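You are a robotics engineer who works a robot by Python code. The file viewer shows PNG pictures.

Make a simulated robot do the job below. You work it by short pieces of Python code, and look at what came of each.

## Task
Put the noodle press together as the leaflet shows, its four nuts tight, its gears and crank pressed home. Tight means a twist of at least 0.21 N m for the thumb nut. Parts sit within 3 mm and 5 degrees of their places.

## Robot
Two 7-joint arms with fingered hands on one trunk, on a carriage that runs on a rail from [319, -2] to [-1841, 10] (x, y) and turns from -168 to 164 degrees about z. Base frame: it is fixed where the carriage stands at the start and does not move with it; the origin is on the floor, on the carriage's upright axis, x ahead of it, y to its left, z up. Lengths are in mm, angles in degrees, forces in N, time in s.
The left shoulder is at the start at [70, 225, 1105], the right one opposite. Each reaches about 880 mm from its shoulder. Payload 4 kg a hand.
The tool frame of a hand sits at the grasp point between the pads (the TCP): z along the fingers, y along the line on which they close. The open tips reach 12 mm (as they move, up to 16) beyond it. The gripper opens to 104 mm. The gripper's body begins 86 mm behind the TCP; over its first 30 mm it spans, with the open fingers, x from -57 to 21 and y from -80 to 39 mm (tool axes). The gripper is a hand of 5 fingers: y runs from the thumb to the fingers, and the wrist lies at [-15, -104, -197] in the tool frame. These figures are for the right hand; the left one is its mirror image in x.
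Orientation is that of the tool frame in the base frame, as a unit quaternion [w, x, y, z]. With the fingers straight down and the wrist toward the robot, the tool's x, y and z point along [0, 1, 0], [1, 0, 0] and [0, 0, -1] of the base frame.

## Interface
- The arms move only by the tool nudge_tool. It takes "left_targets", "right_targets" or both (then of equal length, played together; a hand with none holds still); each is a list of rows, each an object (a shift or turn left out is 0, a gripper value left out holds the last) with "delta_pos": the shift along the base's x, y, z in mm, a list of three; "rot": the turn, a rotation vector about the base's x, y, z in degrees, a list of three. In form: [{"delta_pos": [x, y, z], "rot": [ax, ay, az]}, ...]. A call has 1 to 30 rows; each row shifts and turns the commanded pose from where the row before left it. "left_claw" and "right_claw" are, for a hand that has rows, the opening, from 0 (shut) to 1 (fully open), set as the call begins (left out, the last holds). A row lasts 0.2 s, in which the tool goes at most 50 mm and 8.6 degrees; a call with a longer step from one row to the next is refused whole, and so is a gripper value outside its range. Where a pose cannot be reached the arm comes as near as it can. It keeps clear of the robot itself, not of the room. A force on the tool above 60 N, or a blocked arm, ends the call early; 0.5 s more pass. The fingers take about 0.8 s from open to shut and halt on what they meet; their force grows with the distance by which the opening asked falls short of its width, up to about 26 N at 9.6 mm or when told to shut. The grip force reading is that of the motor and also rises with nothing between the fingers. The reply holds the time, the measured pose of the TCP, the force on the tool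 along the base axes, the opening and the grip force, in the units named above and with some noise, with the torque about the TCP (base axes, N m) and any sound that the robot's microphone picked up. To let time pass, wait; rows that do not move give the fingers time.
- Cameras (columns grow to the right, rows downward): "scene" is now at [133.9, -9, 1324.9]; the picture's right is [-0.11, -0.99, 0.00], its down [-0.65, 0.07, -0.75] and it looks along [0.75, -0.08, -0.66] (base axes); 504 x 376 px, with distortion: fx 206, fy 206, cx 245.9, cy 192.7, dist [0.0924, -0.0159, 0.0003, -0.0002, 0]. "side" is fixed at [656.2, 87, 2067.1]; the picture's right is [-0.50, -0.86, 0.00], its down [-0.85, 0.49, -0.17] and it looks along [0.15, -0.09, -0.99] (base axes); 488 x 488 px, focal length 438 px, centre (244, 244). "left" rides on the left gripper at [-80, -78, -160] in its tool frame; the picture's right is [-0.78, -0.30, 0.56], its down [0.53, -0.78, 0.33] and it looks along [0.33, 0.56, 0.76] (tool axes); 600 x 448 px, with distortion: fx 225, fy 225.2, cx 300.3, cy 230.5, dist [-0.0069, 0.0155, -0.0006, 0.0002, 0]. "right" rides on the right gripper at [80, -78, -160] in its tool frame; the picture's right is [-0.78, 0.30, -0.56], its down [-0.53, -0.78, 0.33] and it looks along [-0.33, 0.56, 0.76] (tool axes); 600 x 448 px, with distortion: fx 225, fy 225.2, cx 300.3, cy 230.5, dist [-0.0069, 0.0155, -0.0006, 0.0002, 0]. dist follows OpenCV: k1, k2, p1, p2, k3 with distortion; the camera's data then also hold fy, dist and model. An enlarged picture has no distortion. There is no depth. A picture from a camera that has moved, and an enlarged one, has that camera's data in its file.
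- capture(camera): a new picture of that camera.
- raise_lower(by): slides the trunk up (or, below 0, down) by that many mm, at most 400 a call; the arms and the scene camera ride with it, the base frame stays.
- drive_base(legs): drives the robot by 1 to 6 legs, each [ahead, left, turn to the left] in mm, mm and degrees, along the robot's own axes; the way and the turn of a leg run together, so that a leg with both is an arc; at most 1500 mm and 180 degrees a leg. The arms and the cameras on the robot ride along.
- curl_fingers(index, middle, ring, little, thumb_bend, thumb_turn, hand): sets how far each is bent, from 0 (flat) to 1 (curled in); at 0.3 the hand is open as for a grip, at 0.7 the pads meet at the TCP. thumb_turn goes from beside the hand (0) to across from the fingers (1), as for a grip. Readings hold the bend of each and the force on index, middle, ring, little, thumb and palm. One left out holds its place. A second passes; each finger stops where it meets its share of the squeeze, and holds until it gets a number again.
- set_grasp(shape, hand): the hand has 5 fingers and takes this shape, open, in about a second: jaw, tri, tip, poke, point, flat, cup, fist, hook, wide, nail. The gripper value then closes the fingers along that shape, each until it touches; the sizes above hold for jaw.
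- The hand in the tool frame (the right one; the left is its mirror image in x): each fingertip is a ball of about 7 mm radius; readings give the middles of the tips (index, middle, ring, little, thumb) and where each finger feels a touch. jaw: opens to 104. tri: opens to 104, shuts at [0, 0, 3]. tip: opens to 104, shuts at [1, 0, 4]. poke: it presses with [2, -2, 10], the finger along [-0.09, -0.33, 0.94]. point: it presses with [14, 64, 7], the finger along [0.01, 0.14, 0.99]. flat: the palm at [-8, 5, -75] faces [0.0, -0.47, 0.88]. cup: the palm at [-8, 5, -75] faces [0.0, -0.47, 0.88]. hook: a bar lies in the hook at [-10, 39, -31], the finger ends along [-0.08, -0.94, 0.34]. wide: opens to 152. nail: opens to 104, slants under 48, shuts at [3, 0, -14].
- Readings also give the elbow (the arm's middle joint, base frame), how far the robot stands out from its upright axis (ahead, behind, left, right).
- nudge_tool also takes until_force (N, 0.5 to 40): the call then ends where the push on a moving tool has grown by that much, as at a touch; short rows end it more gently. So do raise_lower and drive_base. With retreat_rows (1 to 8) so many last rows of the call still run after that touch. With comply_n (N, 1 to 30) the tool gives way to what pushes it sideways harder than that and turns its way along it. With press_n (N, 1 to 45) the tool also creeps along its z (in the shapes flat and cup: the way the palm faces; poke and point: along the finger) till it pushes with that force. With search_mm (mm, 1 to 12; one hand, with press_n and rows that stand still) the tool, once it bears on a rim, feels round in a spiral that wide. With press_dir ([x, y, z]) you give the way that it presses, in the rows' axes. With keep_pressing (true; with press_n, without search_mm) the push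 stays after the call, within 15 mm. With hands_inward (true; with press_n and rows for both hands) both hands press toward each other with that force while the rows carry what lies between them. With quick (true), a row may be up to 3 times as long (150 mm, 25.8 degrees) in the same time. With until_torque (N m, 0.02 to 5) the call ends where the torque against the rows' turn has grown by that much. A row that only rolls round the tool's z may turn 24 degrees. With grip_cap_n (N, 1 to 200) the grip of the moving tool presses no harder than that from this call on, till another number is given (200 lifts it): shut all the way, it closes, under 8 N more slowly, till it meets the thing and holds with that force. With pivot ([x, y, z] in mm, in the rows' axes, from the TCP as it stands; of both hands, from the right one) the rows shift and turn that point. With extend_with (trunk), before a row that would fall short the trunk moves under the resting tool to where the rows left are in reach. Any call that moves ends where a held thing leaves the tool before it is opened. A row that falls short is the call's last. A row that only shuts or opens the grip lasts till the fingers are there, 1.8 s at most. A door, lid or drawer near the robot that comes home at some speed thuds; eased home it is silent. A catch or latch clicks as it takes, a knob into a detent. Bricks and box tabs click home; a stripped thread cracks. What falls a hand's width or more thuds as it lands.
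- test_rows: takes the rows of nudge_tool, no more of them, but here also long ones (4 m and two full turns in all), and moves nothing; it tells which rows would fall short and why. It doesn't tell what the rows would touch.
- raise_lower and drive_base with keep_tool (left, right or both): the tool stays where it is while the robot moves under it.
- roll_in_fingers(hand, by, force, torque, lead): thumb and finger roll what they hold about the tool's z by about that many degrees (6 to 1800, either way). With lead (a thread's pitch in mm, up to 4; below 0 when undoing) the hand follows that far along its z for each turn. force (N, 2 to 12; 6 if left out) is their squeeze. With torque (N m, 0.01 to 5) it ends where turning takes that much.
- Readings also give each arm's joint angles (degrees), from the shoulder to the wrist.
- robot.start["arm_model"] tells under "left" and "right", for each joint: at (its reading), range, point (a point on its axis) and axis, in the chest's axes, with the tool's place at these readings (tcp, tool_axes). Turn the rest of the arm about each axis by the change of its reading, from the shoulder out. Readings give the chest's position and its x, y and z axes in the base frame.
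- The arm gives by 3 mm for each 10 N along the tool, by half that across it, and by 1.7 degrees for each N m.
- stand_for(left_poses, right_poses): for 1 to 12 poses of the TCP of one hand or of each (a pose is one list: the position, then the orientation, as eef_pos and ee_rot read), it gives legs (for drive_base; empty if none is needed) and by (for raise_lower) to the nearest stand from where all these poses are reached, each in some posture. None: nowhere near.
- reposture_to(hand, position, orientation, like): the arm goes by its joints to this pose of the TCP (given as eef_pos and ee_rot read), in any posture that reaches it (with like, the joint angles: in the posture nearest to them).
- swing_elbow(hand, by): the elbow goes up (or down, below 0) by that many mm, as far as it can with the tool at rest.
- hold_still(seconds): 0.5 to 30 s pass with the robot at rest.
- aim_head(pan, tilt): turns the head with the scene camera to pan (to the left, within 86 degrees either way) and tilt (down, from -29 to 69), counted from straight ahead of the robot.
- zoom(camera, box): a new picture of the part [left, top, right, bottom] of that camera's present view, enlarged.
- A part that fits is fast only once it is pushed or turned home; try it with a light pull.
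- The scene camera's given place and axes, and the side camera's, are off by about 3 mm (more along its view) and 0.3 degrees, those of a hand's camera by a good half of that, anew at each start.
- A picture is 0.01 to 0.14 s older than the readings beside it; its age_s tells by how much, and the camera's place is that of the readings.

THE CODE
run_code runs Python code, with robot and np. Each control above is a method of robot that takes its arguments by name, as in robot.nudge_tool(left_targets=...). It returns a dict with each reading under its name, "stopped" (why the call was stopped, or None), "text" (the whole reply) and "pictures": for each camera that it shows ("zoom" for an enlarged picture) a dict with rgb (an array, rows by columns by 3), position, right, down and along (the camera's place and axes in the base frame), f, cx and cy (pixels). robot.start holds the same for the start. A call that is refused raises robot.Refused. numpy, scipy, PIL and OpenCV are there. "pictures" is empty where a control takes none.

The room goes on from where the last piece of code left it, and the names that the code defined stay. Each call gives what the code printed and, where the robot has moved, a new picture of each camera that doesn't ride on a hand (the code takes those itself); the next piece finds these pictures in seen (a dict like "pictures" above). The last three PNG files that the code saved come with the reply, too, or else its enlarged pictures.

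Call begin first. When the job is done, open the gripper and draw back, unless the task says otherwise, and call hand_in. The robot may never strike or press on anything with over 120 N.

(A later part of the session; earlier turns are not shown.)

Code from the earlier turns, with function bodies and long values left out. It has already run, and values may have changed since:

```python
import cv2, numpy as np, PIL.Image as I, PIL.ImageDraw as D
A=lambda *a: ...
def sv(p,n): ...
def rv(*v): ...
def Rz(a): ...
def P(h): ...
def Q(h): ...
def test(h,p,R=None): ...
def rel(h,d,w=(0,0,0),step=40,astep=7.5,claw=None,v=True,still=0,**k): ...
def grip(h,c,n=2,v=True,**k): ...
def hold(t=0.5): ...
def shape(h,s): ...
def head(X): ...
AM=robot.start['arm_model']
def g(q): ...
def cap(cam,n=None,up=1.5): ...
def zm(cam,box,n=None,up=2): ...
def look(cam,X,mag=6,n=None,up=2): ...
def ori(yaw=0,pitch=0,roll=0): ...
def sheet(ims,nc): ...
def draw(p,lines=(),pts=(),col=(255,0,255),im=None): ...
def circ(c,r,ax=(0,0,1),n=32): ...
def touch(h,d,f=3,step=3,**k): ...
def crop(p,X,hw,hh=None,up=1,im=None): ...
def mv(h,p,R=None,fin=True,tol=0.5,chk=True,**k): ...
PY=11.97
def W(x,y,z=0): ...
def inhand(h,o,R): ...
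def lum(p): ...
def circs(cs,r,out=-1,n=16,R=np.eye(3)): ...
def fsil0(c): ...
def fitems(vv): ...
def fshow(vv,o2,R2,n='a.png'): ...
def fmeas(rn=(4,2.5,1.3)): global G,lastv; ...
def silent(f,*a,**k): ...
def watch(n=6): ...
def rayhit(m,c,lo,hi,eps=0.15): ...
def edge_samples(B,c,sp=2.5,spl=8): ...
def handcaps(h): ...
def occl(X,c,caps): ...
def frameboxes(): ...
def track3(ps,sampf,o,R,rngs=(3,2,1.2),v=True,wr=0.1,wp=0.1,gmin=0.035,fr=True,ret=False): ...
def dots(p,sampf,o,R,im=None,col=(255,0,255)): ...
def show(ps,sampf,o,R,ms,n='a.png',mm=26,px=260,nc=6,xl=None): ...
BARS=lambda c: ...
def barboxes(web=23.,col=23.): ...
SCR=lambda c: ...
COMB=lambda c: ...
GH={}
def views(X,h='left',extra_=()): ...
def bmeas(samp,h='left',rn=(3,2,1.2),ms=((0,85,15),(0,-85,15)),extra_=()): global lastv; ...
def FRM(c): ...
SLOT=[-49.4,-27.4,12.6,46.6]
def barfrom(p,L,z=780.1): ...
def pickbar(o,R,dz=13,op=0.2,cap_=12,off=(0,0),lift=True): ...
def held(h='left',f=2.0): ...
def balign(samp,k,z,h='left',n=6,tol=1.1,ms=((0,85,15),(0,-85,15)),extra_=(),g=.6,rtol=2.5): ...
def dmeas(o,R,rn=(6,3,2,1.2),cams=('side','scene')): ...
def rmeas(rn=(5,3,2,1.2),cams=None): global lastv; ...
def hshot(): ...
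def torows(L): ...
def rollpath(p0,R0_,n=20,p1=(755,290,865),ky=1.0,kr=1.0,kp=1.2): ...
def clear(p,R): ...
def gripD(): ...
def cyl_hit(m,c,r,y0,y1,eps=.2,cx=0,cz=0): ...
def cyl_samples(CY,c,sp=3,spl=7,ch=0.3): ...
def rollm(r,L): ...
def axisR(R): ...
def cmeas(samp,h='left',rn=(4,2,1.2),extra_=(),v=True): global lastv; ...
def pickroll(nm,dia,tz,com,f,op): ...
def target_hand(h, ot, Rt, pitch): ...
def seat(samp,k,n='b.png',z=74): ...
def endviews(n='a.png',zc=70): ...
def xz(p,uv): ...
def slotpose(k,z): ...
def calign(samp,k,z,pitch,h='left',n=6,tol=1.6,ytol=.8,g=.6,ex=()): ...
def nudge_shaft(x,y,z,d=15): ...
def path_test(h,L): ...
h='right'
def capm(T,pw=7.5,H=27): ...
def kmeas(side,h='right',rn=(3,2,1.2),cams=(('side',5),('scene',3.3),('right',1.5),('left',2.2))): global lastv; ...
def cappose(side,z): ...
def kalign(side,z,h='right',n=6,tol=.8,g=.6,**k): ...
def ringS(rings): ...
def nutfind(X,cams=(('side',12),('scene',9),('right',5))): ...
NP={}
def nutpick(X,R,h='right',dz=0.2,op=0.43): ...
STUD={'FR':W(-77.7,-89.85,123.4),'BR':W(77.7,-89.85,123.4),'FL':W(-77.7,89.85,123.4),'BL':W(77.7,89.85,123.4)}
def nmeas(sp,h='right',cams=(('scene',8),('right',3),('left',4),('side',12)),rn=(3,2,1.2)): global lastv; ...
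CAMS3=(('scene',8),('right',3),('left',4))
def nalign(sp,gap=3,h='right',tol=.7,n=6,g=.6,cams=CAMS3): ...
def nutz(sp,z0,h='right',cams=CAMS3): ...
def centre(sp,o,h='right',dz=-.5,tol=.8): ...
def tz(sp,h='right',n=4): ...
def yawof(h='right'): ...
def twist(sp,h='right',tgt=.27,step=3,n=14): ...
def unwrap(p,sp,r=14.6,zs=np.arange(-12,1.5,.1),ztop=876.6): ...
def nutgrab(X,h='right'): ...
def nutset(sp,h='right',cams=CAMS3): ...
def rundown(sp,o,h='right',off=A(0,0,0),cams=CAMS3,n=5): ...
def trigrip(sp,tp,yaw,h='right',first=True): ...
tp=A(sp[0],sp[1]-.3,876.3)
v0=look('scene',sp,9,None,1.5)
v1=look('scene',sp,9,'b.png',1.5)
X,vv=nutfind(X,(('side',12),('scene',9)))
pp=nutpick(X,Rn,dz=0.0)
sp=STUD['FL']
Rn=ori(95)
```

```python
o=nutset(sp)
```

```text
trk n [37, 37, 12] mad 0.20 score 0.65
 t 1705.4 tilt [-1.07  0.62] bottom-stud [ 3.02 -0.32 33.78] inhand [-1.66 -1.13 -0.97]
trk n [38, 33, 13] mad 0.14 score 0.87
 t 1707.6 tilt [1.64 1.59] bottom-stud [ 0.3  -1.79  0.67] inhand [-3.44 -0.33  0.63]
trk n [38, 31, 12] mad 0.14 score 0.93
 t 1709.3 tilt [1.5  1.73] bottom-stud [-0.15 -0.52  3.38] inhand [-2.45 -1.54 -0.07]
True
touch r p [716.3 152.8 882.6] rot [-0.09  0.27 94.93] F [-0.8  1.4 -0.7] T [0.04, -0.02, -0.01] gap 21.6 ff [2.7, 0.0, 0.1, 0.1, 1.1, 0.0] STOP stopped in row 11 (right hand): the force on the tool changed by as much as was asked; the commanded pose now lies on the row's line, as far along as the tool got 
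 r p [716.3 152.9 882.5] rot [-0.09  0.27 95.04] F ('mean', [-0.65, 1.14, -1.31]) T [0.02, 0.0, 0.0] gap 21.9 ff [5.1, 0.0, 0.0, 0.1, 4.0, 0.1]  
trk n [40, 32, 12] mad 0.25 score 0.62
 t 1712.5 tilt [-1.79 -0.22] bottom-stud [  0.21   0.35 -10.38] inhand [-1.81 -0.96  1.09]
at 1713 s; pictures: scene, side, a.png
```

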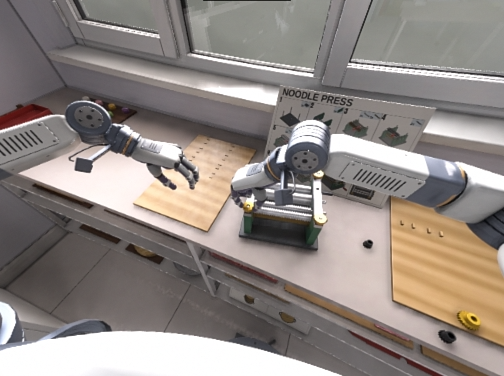

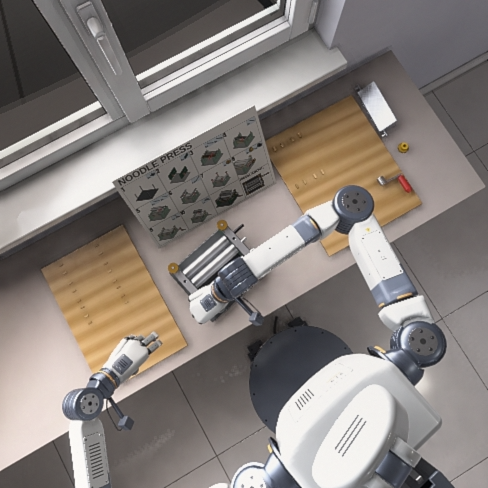

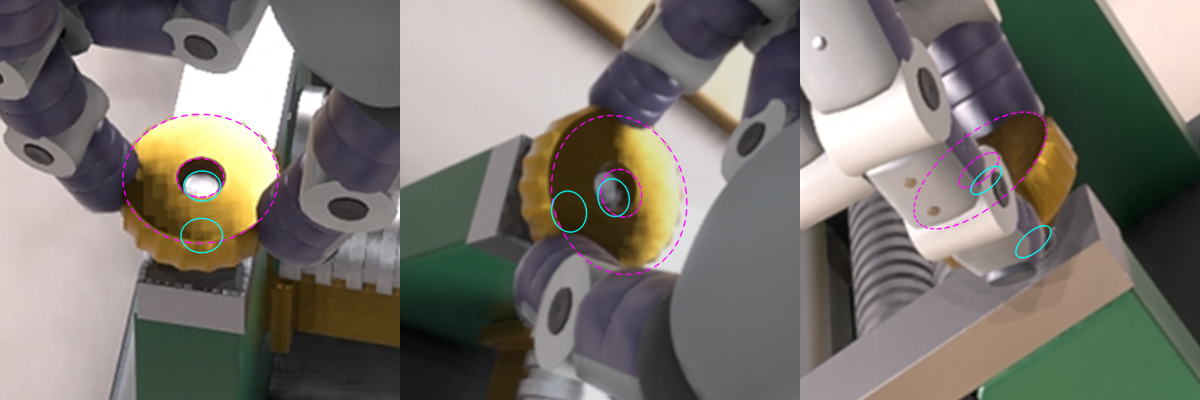

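```python
grip(h,0.35,n=3)
centre(sp,o,dz=-.8)
o,r=rundown(sp,o,off=A(0,0,0),n=4)
```

```text
grip r p [716.4 152.5 883. ] rot [-0.09  0.27 95.04] F ('mean', [-0.02, 0.45, -0.35]) T [-0.01, -0.01, 0.03] gap 37.7 ff [0.0, 0.1, 0.0, 0.0, 0.0, 0.0]  
centre err [-0.38 -0.3   0.89]
roll r p [717.6 151.6 879.6] rot [-0.09  0.27 95.04] F ('mean', [-0.45, 0.88, 0.19]) T [-0.03, -0.01, -0.03] gap 29.4 ff [0.0, 0.0, 0.0, 0.0, 0.0, 0.1]  fingers rolled: 403.0 | strokes: 11
trk n [53, 44, 12] mad 0.19 score 0.79
 t 1739.8 tilt [-0.56 -0.49] bottom-stud [ -0.09   0.39 -11.65] inhand [-0.61  0.43 -0.56]
centre err [-0.68 -0.2   0.25]
roll r p [716.7 152.4 877.6] rot [-0.09  0.27 95.04] F ('mean', [-0.12, 0.41, -0.08]) T [0.01, 0.02, -0.01] gap 28.6 ff [0.0, 0.0, 0.0, 0.0, 0.0, 0.0]  fingers rolled: 602.0 | strokes: 16
trk n [53, 47, 14] mad 0.41 score 0.44
 t 1775.3 tilt [-1.62 -0.1 ] bottom-stud [  0.38   0.78 -13.9 ] inhand [-1.71  0.01 -0.3 ]
centre err [-0.08 -0.3  -0.89]
roll r p [719.  150.7 874.7] rot [-0.09  0.27 95.04] F ('mean', [0.04, 0.51, -0.08]) T [0.0, 0.0, 0.04] gap 32.1 ff [0.0, 0.0, 0.0, 0.0, 0.0, 0.1] STOP the twist at the wrist rose to the torque asked for fingers rolled: 350.0 | strokes: 8 | stopped: the twist at the wrist rose to the torque asked for
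trk n [59, 55, 29] mad 0.36 score 0.52
 t 1796.4 tilt [-0.74 -1.03] bottom-stud [ -0.07   1.19 -15.36] inhand [ 0.67  2.11 -1.75]
at 1796 s; pictures: scene, side, a.png
```

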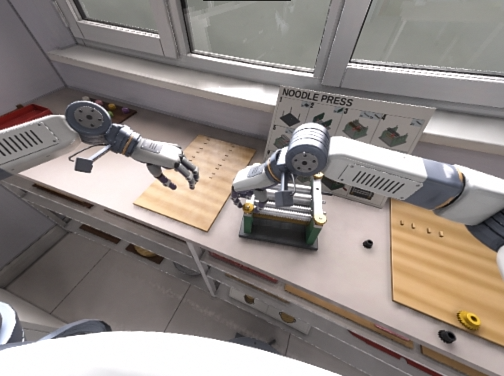

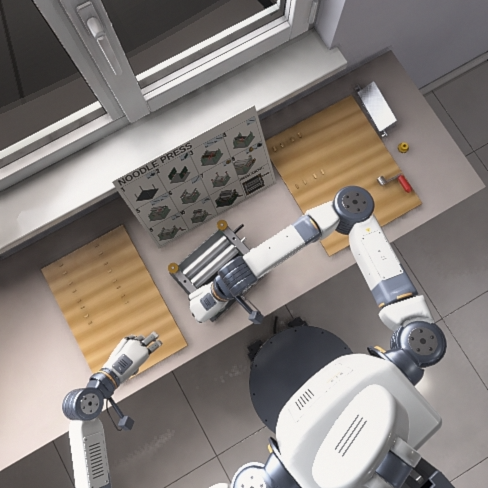

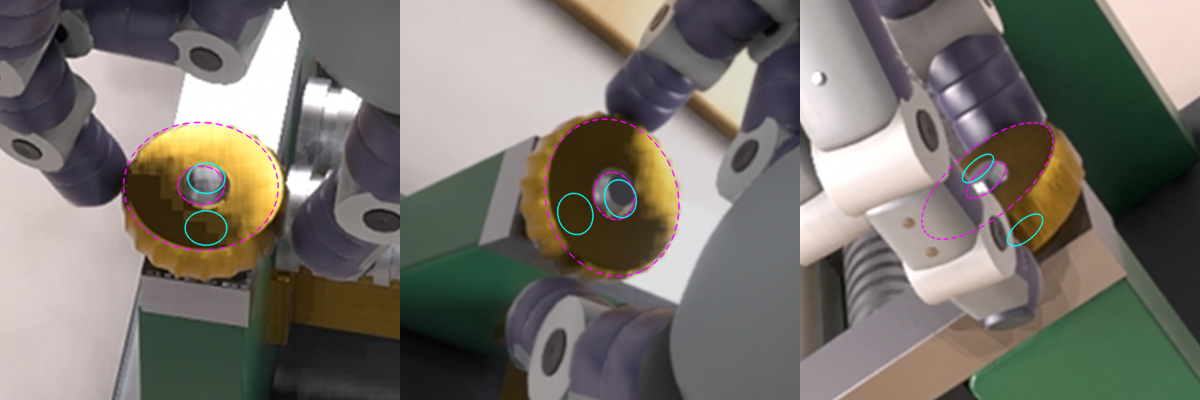

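```python
tp=A(sp[0]-.3,sp[1]+.5,875.8)
trigrip(sp,tp,112)
v0=look('scene',sp,9,None,1.5)
t=twist(sp,tgt=.29,step=4,n=12); print(tz(sp,h,6))
v1=look('scene',sp,9,'b.png',1.5)
sv(cv2.resize(np.vstack([unwrap(v0,sp),unwrap(v1,sp)]),None,fx=2,fy=2),'a.png')
```

```text
tri r p [719.1 151.9 910.5] rot [-0.09  0.27 95.04] F [ 0.2 -0.4  1.2] T [0.01, -0.06, -0.05] gap 97.8 ff [0.0, 0.1, 0.1, 0.0, 0.1, 0.0]  
go err 0.6/0.2 r p [718.7 152.1 899.8] rot [  0.19   0.   112.15] F [0.5 0.3 0.6] T [-0.01, 0.01, 0.01] gap 46.3 ff [0.1, 0.0, 0.1, 0.0, 0.0, 0.0]  
fine 0 err [ 0.62 -0.2   0.  ]/0.22 r p [718.7 152.1 899.8] rot [  0.19   0.   112.15] F [0.5 0.3 0.6] T [-0.01, 0.01, 0.01] gap 46.3 ff [0.1, 0.0, 0.1, 0.0, 0.0, 0.0]  
touch r p [717.4 150.7 876.1] rot [  0.19   0.19 111.79] F [0.4 0.7 0.1] T [0.0, 0.02, 0.02] gap 42.9 ff [0.0, 0.1, 0.0, 0.0, 0.1, 0.0]  
centre err [-0.28 -0.5  -0.5 ]
grip r p [717.4 152.  875.3] rot [  0.29   0.1  111.9 ] F ('mean', [-0.56, -0.17, -0.03]) T [0.04, 0.03, 0.0] gap 19.5 ff [7.0, 7.4, 0.0, 0.0, 13.1, 0.0]  
[[6.9, 12.1, 3.8], [-6.8, 12.0, 4.4], None, None, [0.2, -14.7, 3.0]]
0 yaw 108.1 T 0.045 F [ 0.18 -1.17 -0.13] ff [ 8.4  8.3 15.5] [ 9.4 -8.8  0. ] None 
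1 yaw 104.2 T 0.127 F [-1.29 -1.26 -0.31] ff [10.7  7.6 15.8] [10.4 -8.8 -0.1] None 
2 yaw 100.3 T 0.170 F [ 0.43  0.01 -0.31] ff [11.   8.5 15.2] [ 8.5 -8.8 -0.1] None 
3 yaw 96.2 T 0.155 F [ 0.21 -0.16  0.22] ff [11.   8.3 15.2] [ 8.5 -8.8 -0.1] None 
4 yaw 92.3 T 0.190 F [ 0.09 -0.67 -0.24] ff [11.8  7.5 16.7] [ 8.5 -9.2  1.9] None 
5 yaw 88.3 T 0.180 F [-0.36  0.45  0.26] ff [11.3  8.4 16.2] [ 8.5 -9.2 -0.3] None 
6 yaw 84.4 T 0.208 F [-2.5   1.07  0.35] ff [12.7  8.4 16.2] [ 8.5 -9.2 -0.3] None 
7 yaw 80.2 T 0.204 F [-2.44  1.3   0.15] ff [13.3  8.2 16. ] [ 8.5 -9.2 -0.3] None 
8 yaw 76.6 T 0.204 F [-2.13  1.49  0.07] ff [15.   9.1 15.5] [ 8.5 -8.3 -0.3] None 
9 yaw 72.6 T 0.230 F [-2.85  1.34  0.09] ff [14.9  8.8 15.8] [ 8.5 -8.3 -0.3] None 
10 yaw 68.3 T 0.274 F [-2.37 -1.47  0.14] ff [13.9  8.2 17.7] [ 8.5 -8.3 -0.3] None 
11 yaw 64.7 T 0.290 F [-2.87  0.97 -0.12] ff [15.1  8.4 17.4] [10.3 -8.3 -0.3] None 
(np.float64(0.2609537824702641), array([-2.7 ,  0.84,  0.08]))
at 1834 s; pictures: scene, side, b.png, a.png
```

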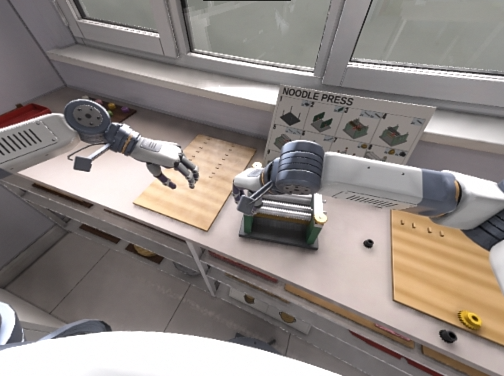

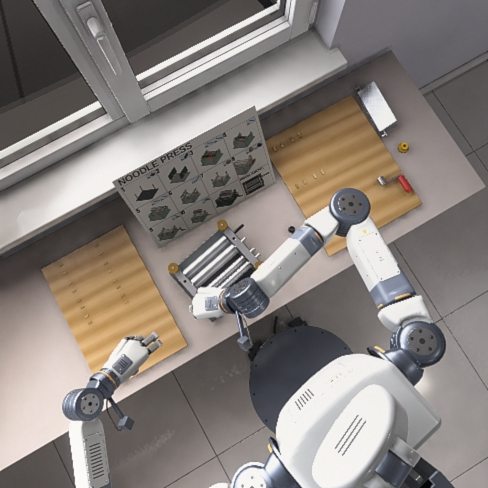

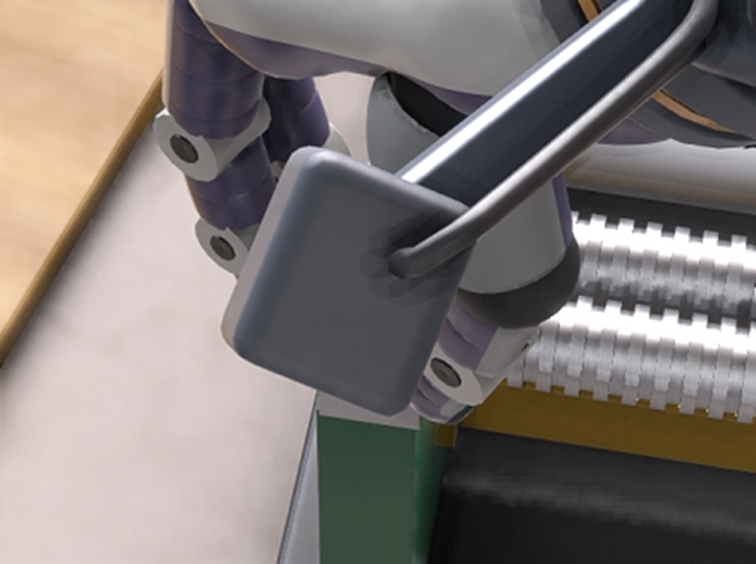

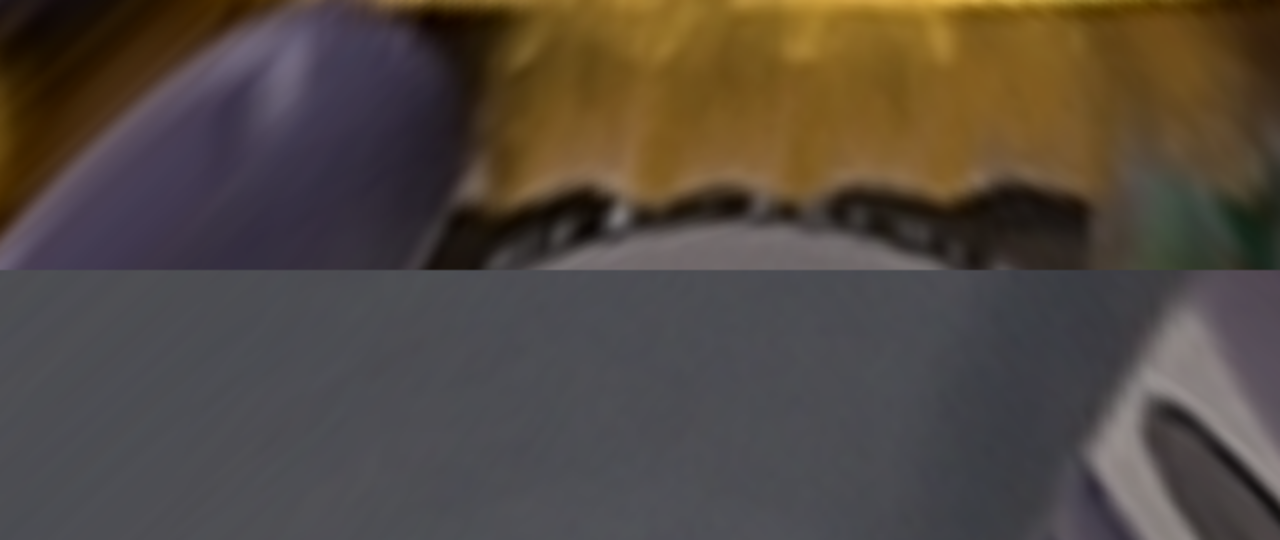

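```python
trigrip(sp,tp,112,first=False)
t=twist(sp,tgt=.31,step=4,n=11); print(tz(sp,h,8))
```

```text
centre err [-0.58 -0.3   0.  ]
grip r p [719.1 151.5 875.5] rot [ -0.29  -0.29 111.9 ] F ('mean', [1.05, -0.59, 0.27]) T [0.0, 0.02, -0.04] gap 20.8 ff [10.1, 10.4, 0.1, 0.0, 20.8, 0.0]  
[[7.1, 13.7, 3.6], [-6.3, 13.0, 2.3], None, None, [1.1, -13.7, 2.9]]
0 yaw 107.9 T 0.039 F [ 0.93 -2.9   0.31] ff [ 9.7  8.8 21.7] [ 9.3 -8.9 -0.8] None 
1 yaw 104.1 T 0.125 F [ 0.16 -0.48  0.06] ff [10.1  9.4 20.4] [ 9.3 -8.9 -0.7] None 
2 yaw 100.2 T 0.198 F [ 1.37 -2.53  0.15] ff [ 9.8  7.3 20.2] [  9.3 -10.6  -1.1] None 
3 yaw 96.4 T 0.260 F [ 1.84 -0.3   0.01] ff [10.8  7.7 20.2] [  9.3 -10.6  -1.1] None 
4 yaw 92.3 T 0.274 F [ 5.58 -1.12  0.41] ff [12.   9.1 23.1] [ 7.6 -7.2 -1.1] None 
5 yaw 88.6 T 0.290 F [ 5.96 -1.07  0.68] ff [12.7  9.  24.1] [ 8.3 -7.2 -1.1] None 
6 yaw 84.4 T 0.297 F [ 6.04 -1.12  0.65] ff [13.2  9.4 24.1] [ 8.3 -7.2 -1.1] None 
7 yaw 80.4 T 0.364 F [ 5.91 -0.55  0.4 ] ff [12.8  8.6 22.9] [ 8.3 -7.2 -0.2] None 
(np.float64(0.3551555856939367), array([ 5.75, -0.62,  0.4 ]))
at 1862 s; pictures: scene, side
```

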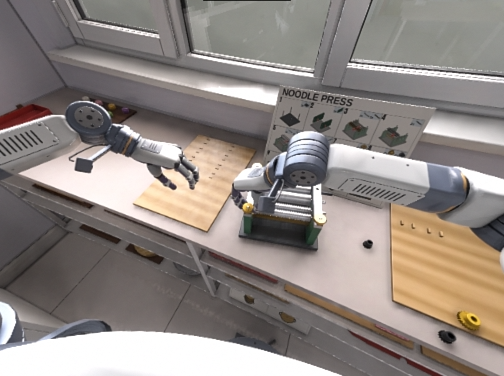

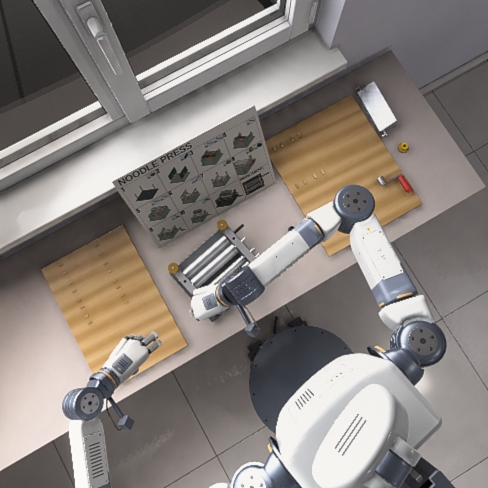

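```python
grip(h,0.45,n=4,grip_cap_n=8)
rel(h,(0,0,45),step=12)
sp=STUD['FR']; tp=A(sp[0],sp[1],876.0)
mv(h,tp+A(0,0,45),ori(100),fin=False,claw=.42); head(sp)
mv(h,tp+A(0,0,22),ori(100),fin=False); touch(h,tp-P(h),f=3,step=3); hold(.5)
trigrip(sp,tp,100,first=False)
t=twist(sp,tgt=.30,step=4,n=8); print(tz(sp,h,8))
grip(h,0.45,n=4,grip_cap_n=8)
rel(h,(0,0,45),step=12)
mv(h,A(850,-200,900),ori(80,5),fin=False)
head(A(1040,0,860))
```

```text
grip r p [720.4 150.6 876. ] rot [-0.44  0.09 80.36] F ('mean', [0.9, 0.22, 0.15]) T [0.03, 0.01, 0.03] gap 46.9 ff [0.0, 0.0, 0.0, 0.0, 0.0, 0.0]  
rel r p [717.6 152.5 921. ] rot [-0.26  0.09 79.9 ] F [0.6 0.4 0.1] T [-0.01, -0.01, 0.01] gap 46.9 ff [0.1, 0.1, 0.1, 0.0, 0.1, 0.0]  
go err 2.1/0.5 r p [756.  -24.7 919.1] rot [ 0.37 -0.37 99.98] F [ 0.3 -0.1  0.2] T [0.02, -0.01, 0.0] gap 44.2 ff [0.1, 0.1, 0.1, 0.1, 0.0, 0.0]  
go err 2.6/0.3 r p [756.7 -26.  896.8] rot [ 0.    0.37 99.98] F [1.3 0.7 0.7] T [0.01, 0.03, 0.03] gap 44.2 ff [0.1, 0.0, 0.0, 0.1, 0.0, 0.1]  
touch r p [755.8 -23.7 877.1] rot [-0.09  0.28 99.98] F [-0.1  0.4  0.8] T [0.02, -0.02, 0.01] gap 44.2 ff [0.0, 0.0, 0.1, 0.0, 0.1, 0.1]  
centre err [-0.65  0.99 -1.  ]
grip r p [755.4 -23.6 875.6] rot [  0.09  -0.09 100.1 ] F ('mean', [-0.13, -3.4, 0.02]) T [0.0, 0.04, -0.06] gap 20.2 ff [7.9, 9.5, 0.2, 0.1, 21.4, 0.0]  
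[[6.5, 12.2, 4.1], [-7.6, 12.2, 2.9], None, None, [-1.6, -15.0, 2.7]]
0 yaw 96.0 T -0.015 F [-0.74 -3.56 -0.5 ] ff [ 7.2  9.4 19.8] [ 8.7 -8.7  0.2] None 
1 yaw 92.1 T 0.047 F [-1.99 -3.23 -0.66] ff [ 6.8  9.3 18.6] [ 8.7 -8.9 -0.9] None 
2 yaw 88.3 T 0.118 F [-2.75 -3.12 -0.35] ff [ 6.4 10.  18.4] [ 9.  -8.9  0.1] None 
3 yaw 84.4 T 0.207 F [-3.75 -1.65 -0.01] ff [ 6.9 11.  17.4] [ 9.  -8.8 -0.4] None 
4 yaw 80.5 T 0.238 F [-3.71 -2.39 -0.05] ff [ 7.1 12.  19.5] [ 9.  -8.9 -0.4] None 
5 yaw 76.8 T 0.295 F [-5.57 -3.19  0.18] ff [ 8.5 11.1 18.2] [ 8.6 -7.2  0. ] None 
6 yaw 72.9 T 0.344 F [-5.63 -2.54  0.17] ff [ 8.1 12.4 19.4] [ 8.6 -8.7  0. ] None 
(np.float64(0.34598772466516425), array([-5.4 , -3.26,  0.1 ]))
grip r p [750.2 -21.5 875.4] rot [ 0.26 -0.26 74.02] F ('mean', [0.14, -0.21, -0.19]) T [0.01, -0.01, 0.04] gap 47.9 ff [0.0, 0.1, 0.0, 0.2, 0.0, 0.0]  
rel r p [755.1 -21.7 920.7] rot [-0.26 -0.09 71.94] F [-0.1  0.6 -0.6] T [-0.03, 0.0, 0.03] gap 47.9 ff [0.1, 0.1, 0.0, 0.0, 0.0, 0.0]  
go err 3.5/0.4 r p [ 851.1 -203.   898.6] rot [ 3.79 -4.49 80.06] F [-0.2 -0.6  0.7] T [-0.01, 0.03, 0.03] gap 47.9 ff [0.0, 0.0, 0.1, 0.1, 0.1, 0.0]
at 1907 s; pictures: scene, side
```

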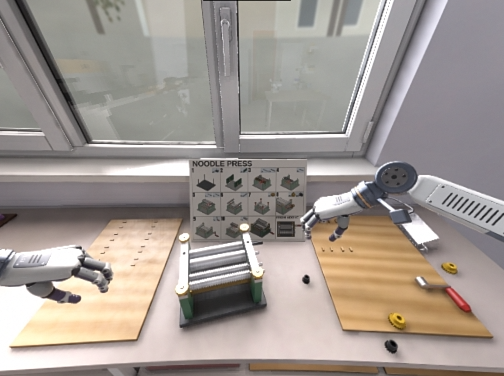

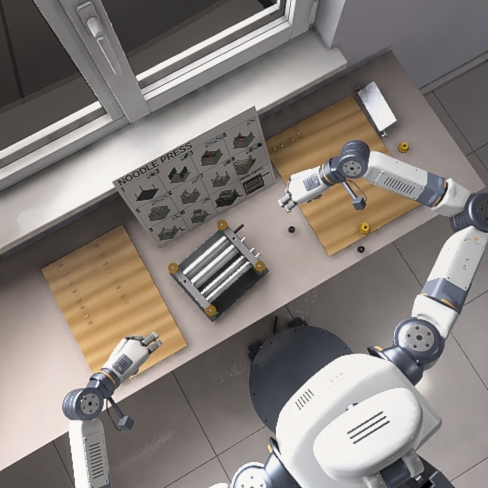

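```python
p=cap('scene',None,1)
ims=[zm('scene',b,None,1.8)['rgb'] for b in([275,190,309,216],[248,214,282,240],[272,214,308,241],[218,212,252,238])]
sv(sheet(ims,2),'a.png')
ims=[]
for X in(A(815,-176,752),A(706,-371,762)):
    ims+=[look('side',X,16,None,1)['rgb'],look('scene',X,14,None,1.2)['rgb'],look('right',X,7,None,1)['rgb']]
sv(sheet(ims,3),'b.png')
```

```text
at 1907 s; pictures: a.png, b.png
```

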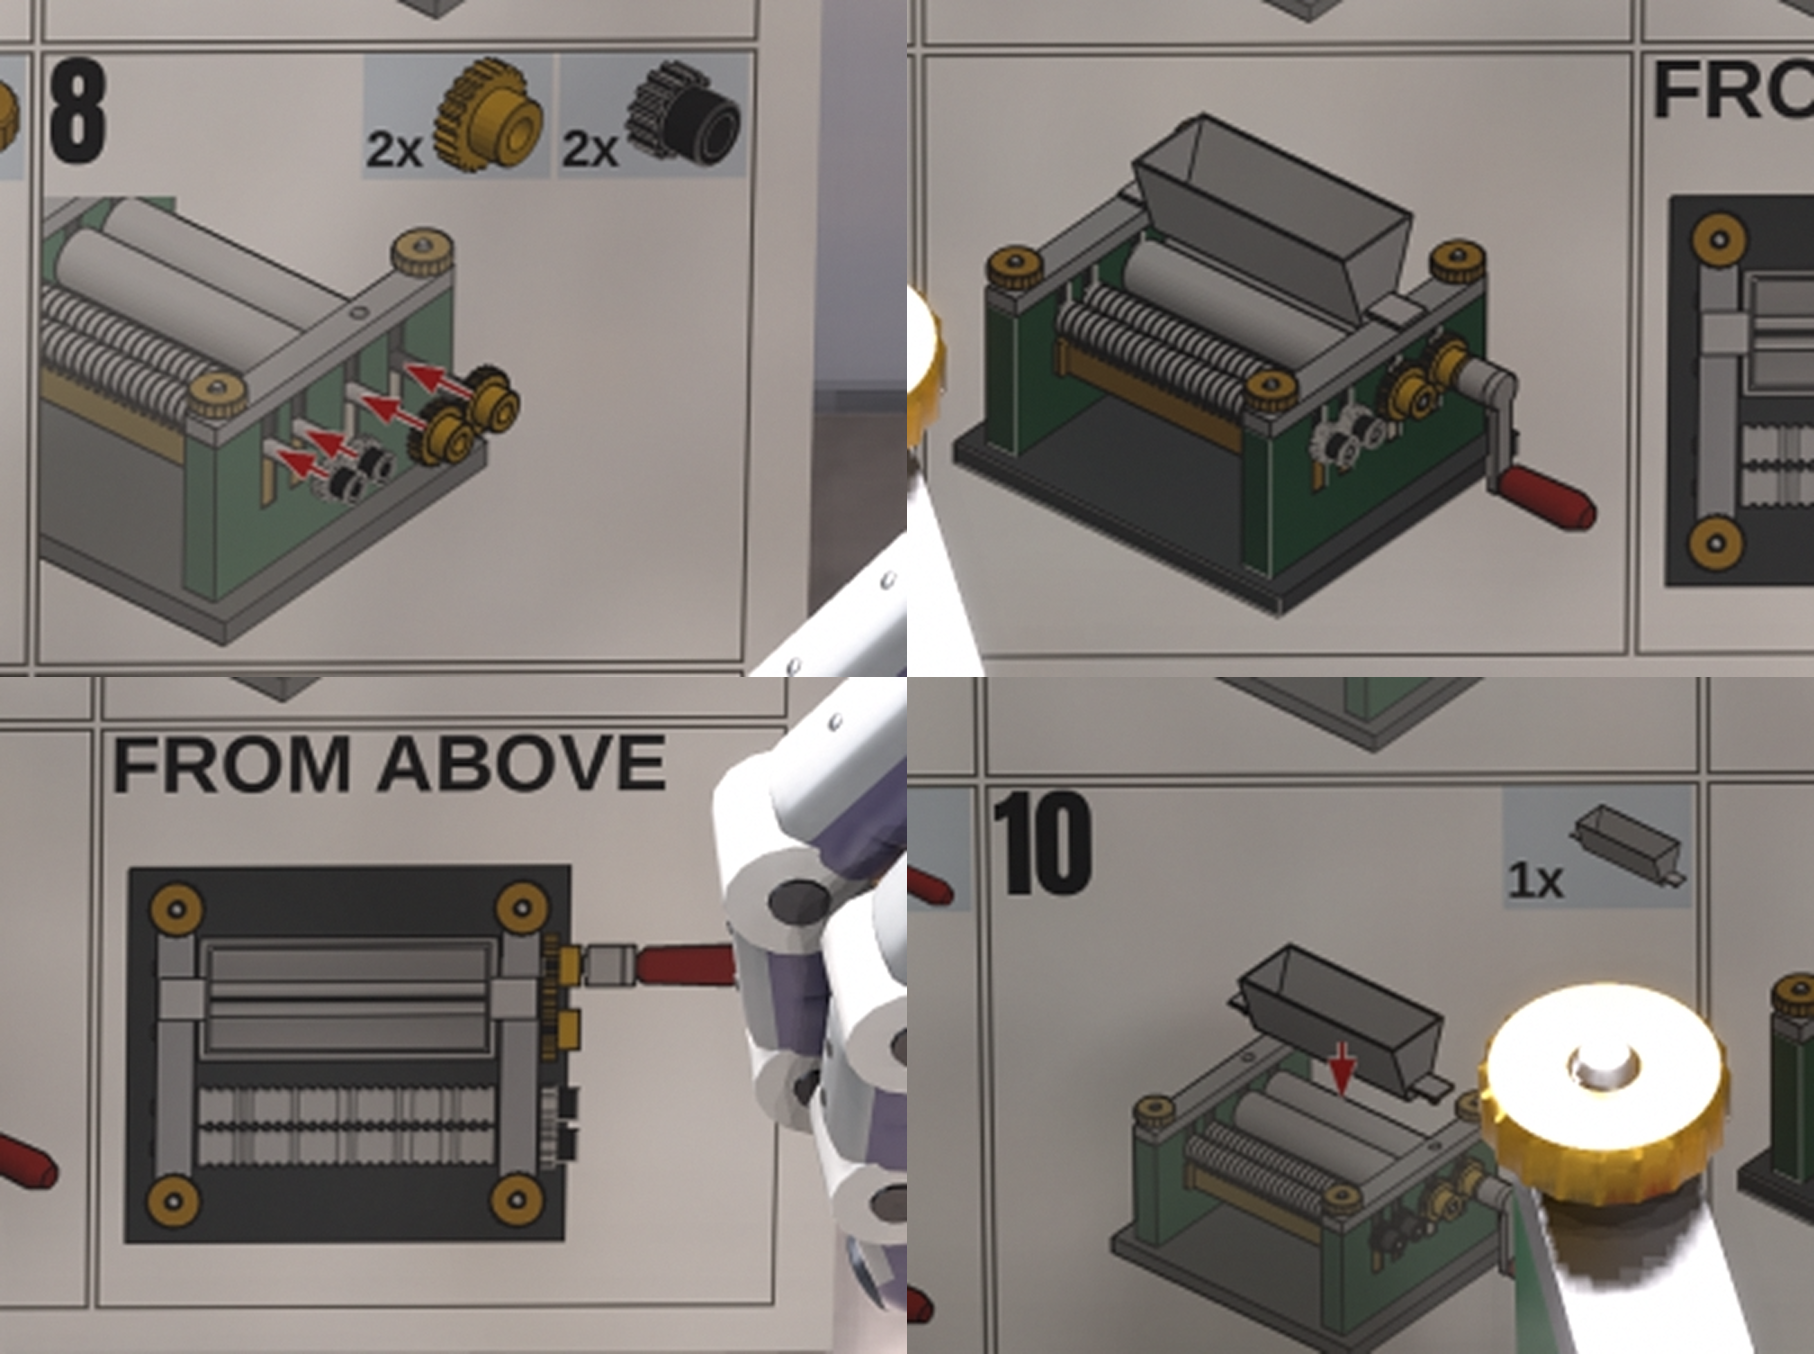

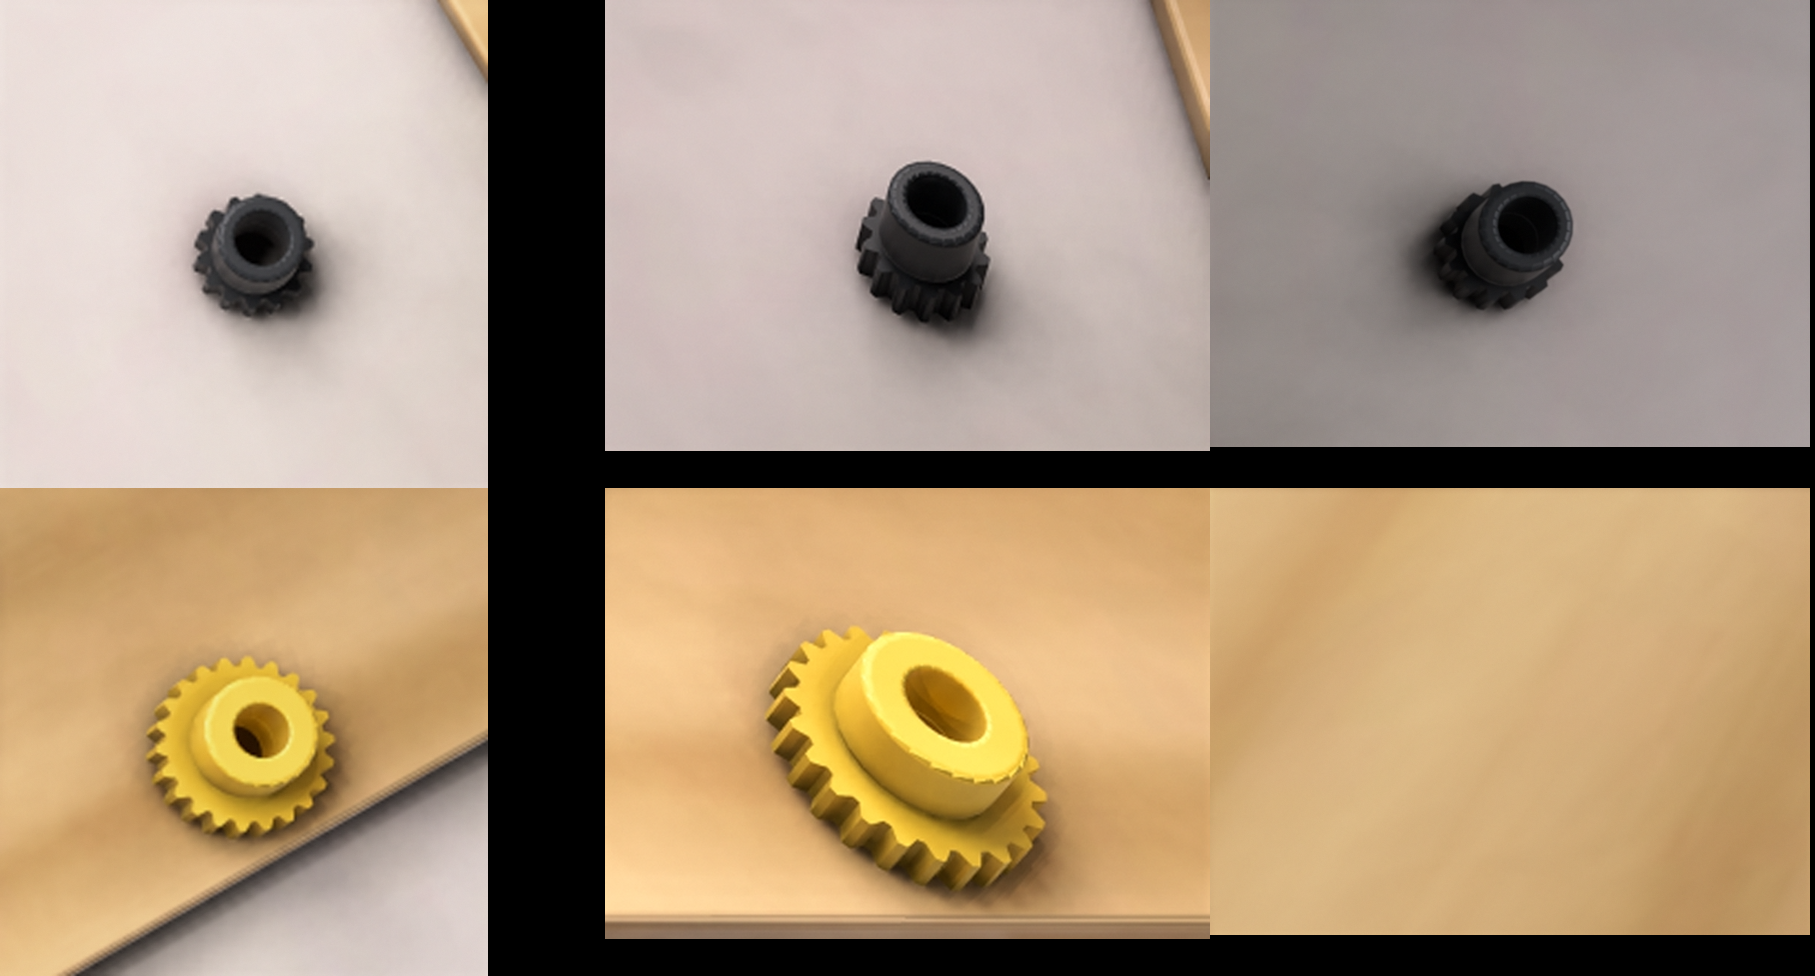

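```python
X=A(815,-176,759)
vv=[look('side',X,16,None,1),look('scene',X,14,None,1),look('right',X,7,None,1)]
best=[]
for r1 in(7,7.5,8,8.5):
  for r0 in(4.9,5.2,5.5):
    for dx in(-2,0,2):
      oo,RR,s=track3(vv,ringS([(r1,0),(r0,0)]),X+A(dx,0,0),np.eye(3),rngs=(2,1),v=False,ret=True,fr=False,wr=.5,gmin=.02); best.append((round(s,2),r1,r0,oo))
best.sort(key=lambda t:-t[0]); print(best[:4])
s,r1,r0,oo=best[0]; GP={'K1':oo}
ims=[]
for v in vv:
    im=draw(v,[circ(oo,r1),circ(oo,r0)]); im=draw(v,[circ(oo-A(0,0,11),8),circ(oo-A(0,0,11),11.6),circ(oo-A(0,0,19),11.6)],col=(0,255,255),im=im); ims.append(crop(v,oo-A(0,0,8),110,up=2,im=im))
X=A(706,-371,769)
vv=[look('side',X,16,None,1),look('scene',X,12,None,1)]
best=[]
for r1 in(10,10.5,11,11.5):
  for r0 in(4.9,5.2,5.5):
    for dx in(-3,0,3):
      oo,RR,s=track3(vv,ringS([(r1,0),(r0,0)]),X+A(dx,0,0),np.eye(3),rngs=(2.5,1),v=False,ret=True,fr=False,wr=.5,gmin=.02); best.append((round(s,2),r1,r0,oo))
best.sort(key=lambda t:-t[0]); print(best[:4])
s,r1,r0,oo=best[0]; GP['B1']=oo
for v in vv:
    im=draw(v,[circ(oo,r1),circ(oo,r0)]); im=draw(v,[circ(oo-A(0,0,11),11),circ(oo-A(0,0,11),17.8),circ(oo-A(0,0,19),17.8)],col=(0,255,255),im=im); ims.append(crop(v,oo-A(0,0,8),146,up=1.5,im=im))
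sv(sheet(ims,3),'a.png')
def sideR(phi,tilt=0):
    # tool z along +y local; phi=0 handshake, 90 thumb up
    z=A(0,1,0); y=A(np.cos(np.radians(phi)),0,-np.sin(np.radians(phi))); x=np.cross(y,z)
    return Rz(PY)@rv(-tilt,0,0)@np.c_[x,y,z]
print(A(AM['right']['range']))
for phi in(0,30,60,90):
    for k in(0,3):
        print(phi,k,test(h,W(SLOT[k],-125,73.5),sideR(phi))[:330].replace('\n',' '))
```

```text
[(0.53, 7.5, 5.5, array([ 814.91, -175.92,  760.02])), (0.52, 8, 4.9, array([ 814.46, -175.63,  760.01])), (0.51, 7.5, 5.2, array([ 814.88, -175.89,  759.96])), (0.5, 7, 4.9, array([ 815.35, -176.54,  759.36]))]
[(0.95, 11, 5.2, array([ 705.43, -370.97,  769.75])), (0.92, 10.5, 5.2, array([ 705.42, -370.84,  769.92])), (0.92, 11, 5.5, array([ 705.44, -370.9 ,  769.83])), (0.85, 10.5, 5.5, array([ 705.41, -370.77,  769.94]))]
[[ -66.  170.]
 [ -23.  147.]
 [-147.  147.]
 [   2.  144.]
 [-164.  164.]
 [-115.  115.]
 [-172.  172.]]
0 0 every row is in reach right fingertips at the last pose, as now bent (base frame): [[819.0, -40.0, 839.0], [820.0, -40.0, 821.0], [795.0, -105.0, 806.0], [795.0, -112.0, 793.0], [758.0, -54.0, 830.0]]
0 3 every row is in reach right fingertips at the last pose, as now bent (base frame): [[913.0, -20.0, 839.0], [914.0, -20.0, 821.0], [889.0, -85.0, 806.0], [889.0, -92.0, 793.0], [852.0, -34.0, 830.0]]
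30 0 every row is in reach right fingertips at the last pose, as now bent (base frame): [[819.0, -40.0, 823.0], [811.0, -41.0, 807.0], [784.0, -107.0, 813.0], [778.0, -116.0, 802.0], [763.0, -53.0, 846.0]]
30 3 every row is in reach right fingertips at the last pose, as now bent (base frame): [[913.0, -20.0, 823.0], [905.0, -21.0, 807.0], [878.0, -88.0, 813.0], [872.0, -96.0, 802.0], [856.0, -33.0, 846.0]]
60 0 every row is in reach right fingertips at the last pose, as now bent (base frame): [[812.0, -41.0, 808.0], [797.0, -44.0, 799.0], [778.0, -109.0, 824.0], [768.0, -118.0, 818.0], [774.0, -50.0, 858.0]]
60 3 every row is in reach right fingertips at the last pose, as now bent (base frame): [[906.0, -21.0, 808.0], [891.0, -24.0, 799.0], [872.0, -89.0, 824.0], [862.0, -98.0, 818.0], [868.0, -30.0, 858.0]]
90 0 every row is in reach right fingertips at the last pose, as now bent (base frame): [[798.0, -44.0, 800.0], [781.0, -48.0, 799.0], [778.0, -109.0, 837.0], [767.0, -118.0, 838.0], [790.0, -47.0, 862.0]]
90 3 every row is in reach right fingertips at the last pose, as now bent (base frame): [[892.0, -24.0, 800.0], [874.0, -28.0, 799.0], [872.0, -89.0, 837.0], [861.0, -98.0, 838.0], [884.0, -27.0, 862.0]]
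at 1907 s; pictures: scene, side, a.png
```

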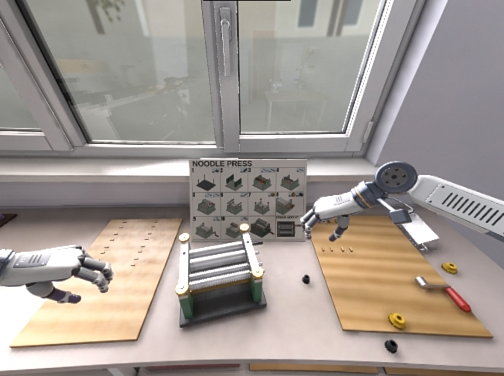

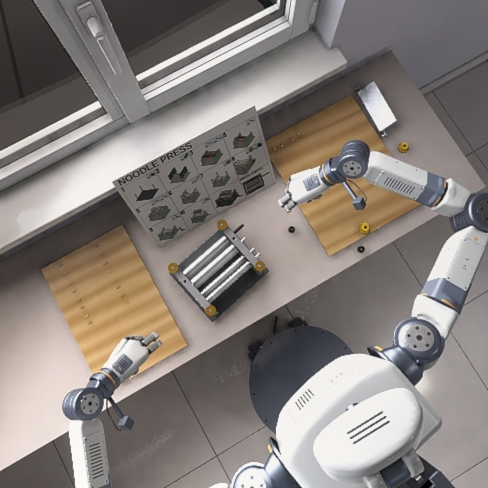

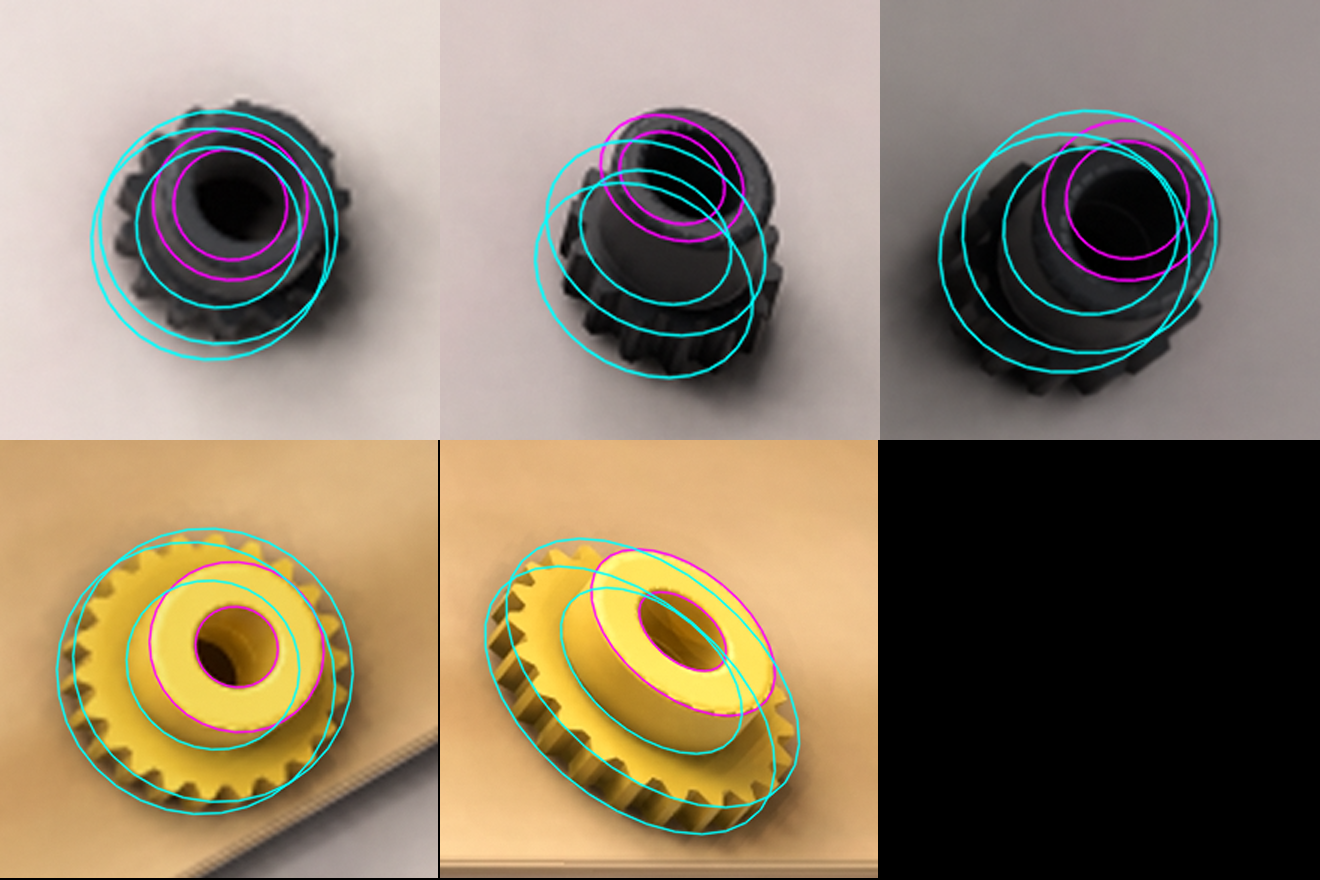

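```python
Mzy=A([[1,0,0],[0,0,1],[0,-1,0]])   # z-model -> y-model
def zcyl(CY,rings=()):
    def f(c):
        m,d=cyl_samples(CY,Mzy@c,sp=2); m=m@Mzy; d=d@Mzy
        for r,z,s in rings:
            if (c[2]-z)*s>0:
                mm,dd=ringS([(r,z)])(c); m=np.r_[m,mm]; d=np.r_[d,dd]
        return m,d
    return f
GK=zcyl([(8,-11,0),(10.9,-19,-11)],[(5.2,0,1),(5.2,-19,-1)])
GB=zcyl([(11,-11,0),(16.8,-19,-11)],[(5.2,0,1),(5.2,-19,-1)])
def gfind(X,G,cams,ds=(-4,0,4)):
    vv=[look(c,A(X)-A(0,0,8),m,None,1) for c,m in cams]; best=[]
    for dx in ds:
        for dy in ds:
            o,R,s=track3(vv,G,A(X)+A(dx,dy,0),np.eye(3),rngs=(3,2,1),v=False,ret=True,fr=False,wr=1.5,gmin=.02); best.append((s,o))
    s,o=max(best,key=lambda t:t[0]); print(round(s,2),o); return o,vv
ims=[]
for k,X,G,cams in(('K1',A(815,-178,760),GK,(('side',16),('scene',14),('right',7))),('K2',A(655,-328,760),GK,(('side',16),('scene',12))),('B1',GP['B1'],GB,(('side',16),('scene',12))),('B2',A(866,-623,760),GB,(('side',16),('scene',12)))):
    GP[k],vv=gfind(X,G,cams)
    ims+=[crop(v,GP[k]-A(0,0,8),130,up=1.3,im=dots(v,G,GP[k],np.eye(3))) for v in vv]
sv(sheet(ims,5),'a.png')
```

```text
0.55 [ 815.72 -178.32  759.52]
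0.52 [ 655.53 -330.32  759.36]
0.65 [ 705.37 -371.12  769.54]
0.65 [ 864.54 -624.84  759.62]
at 1907 s; pictures: a.png
```

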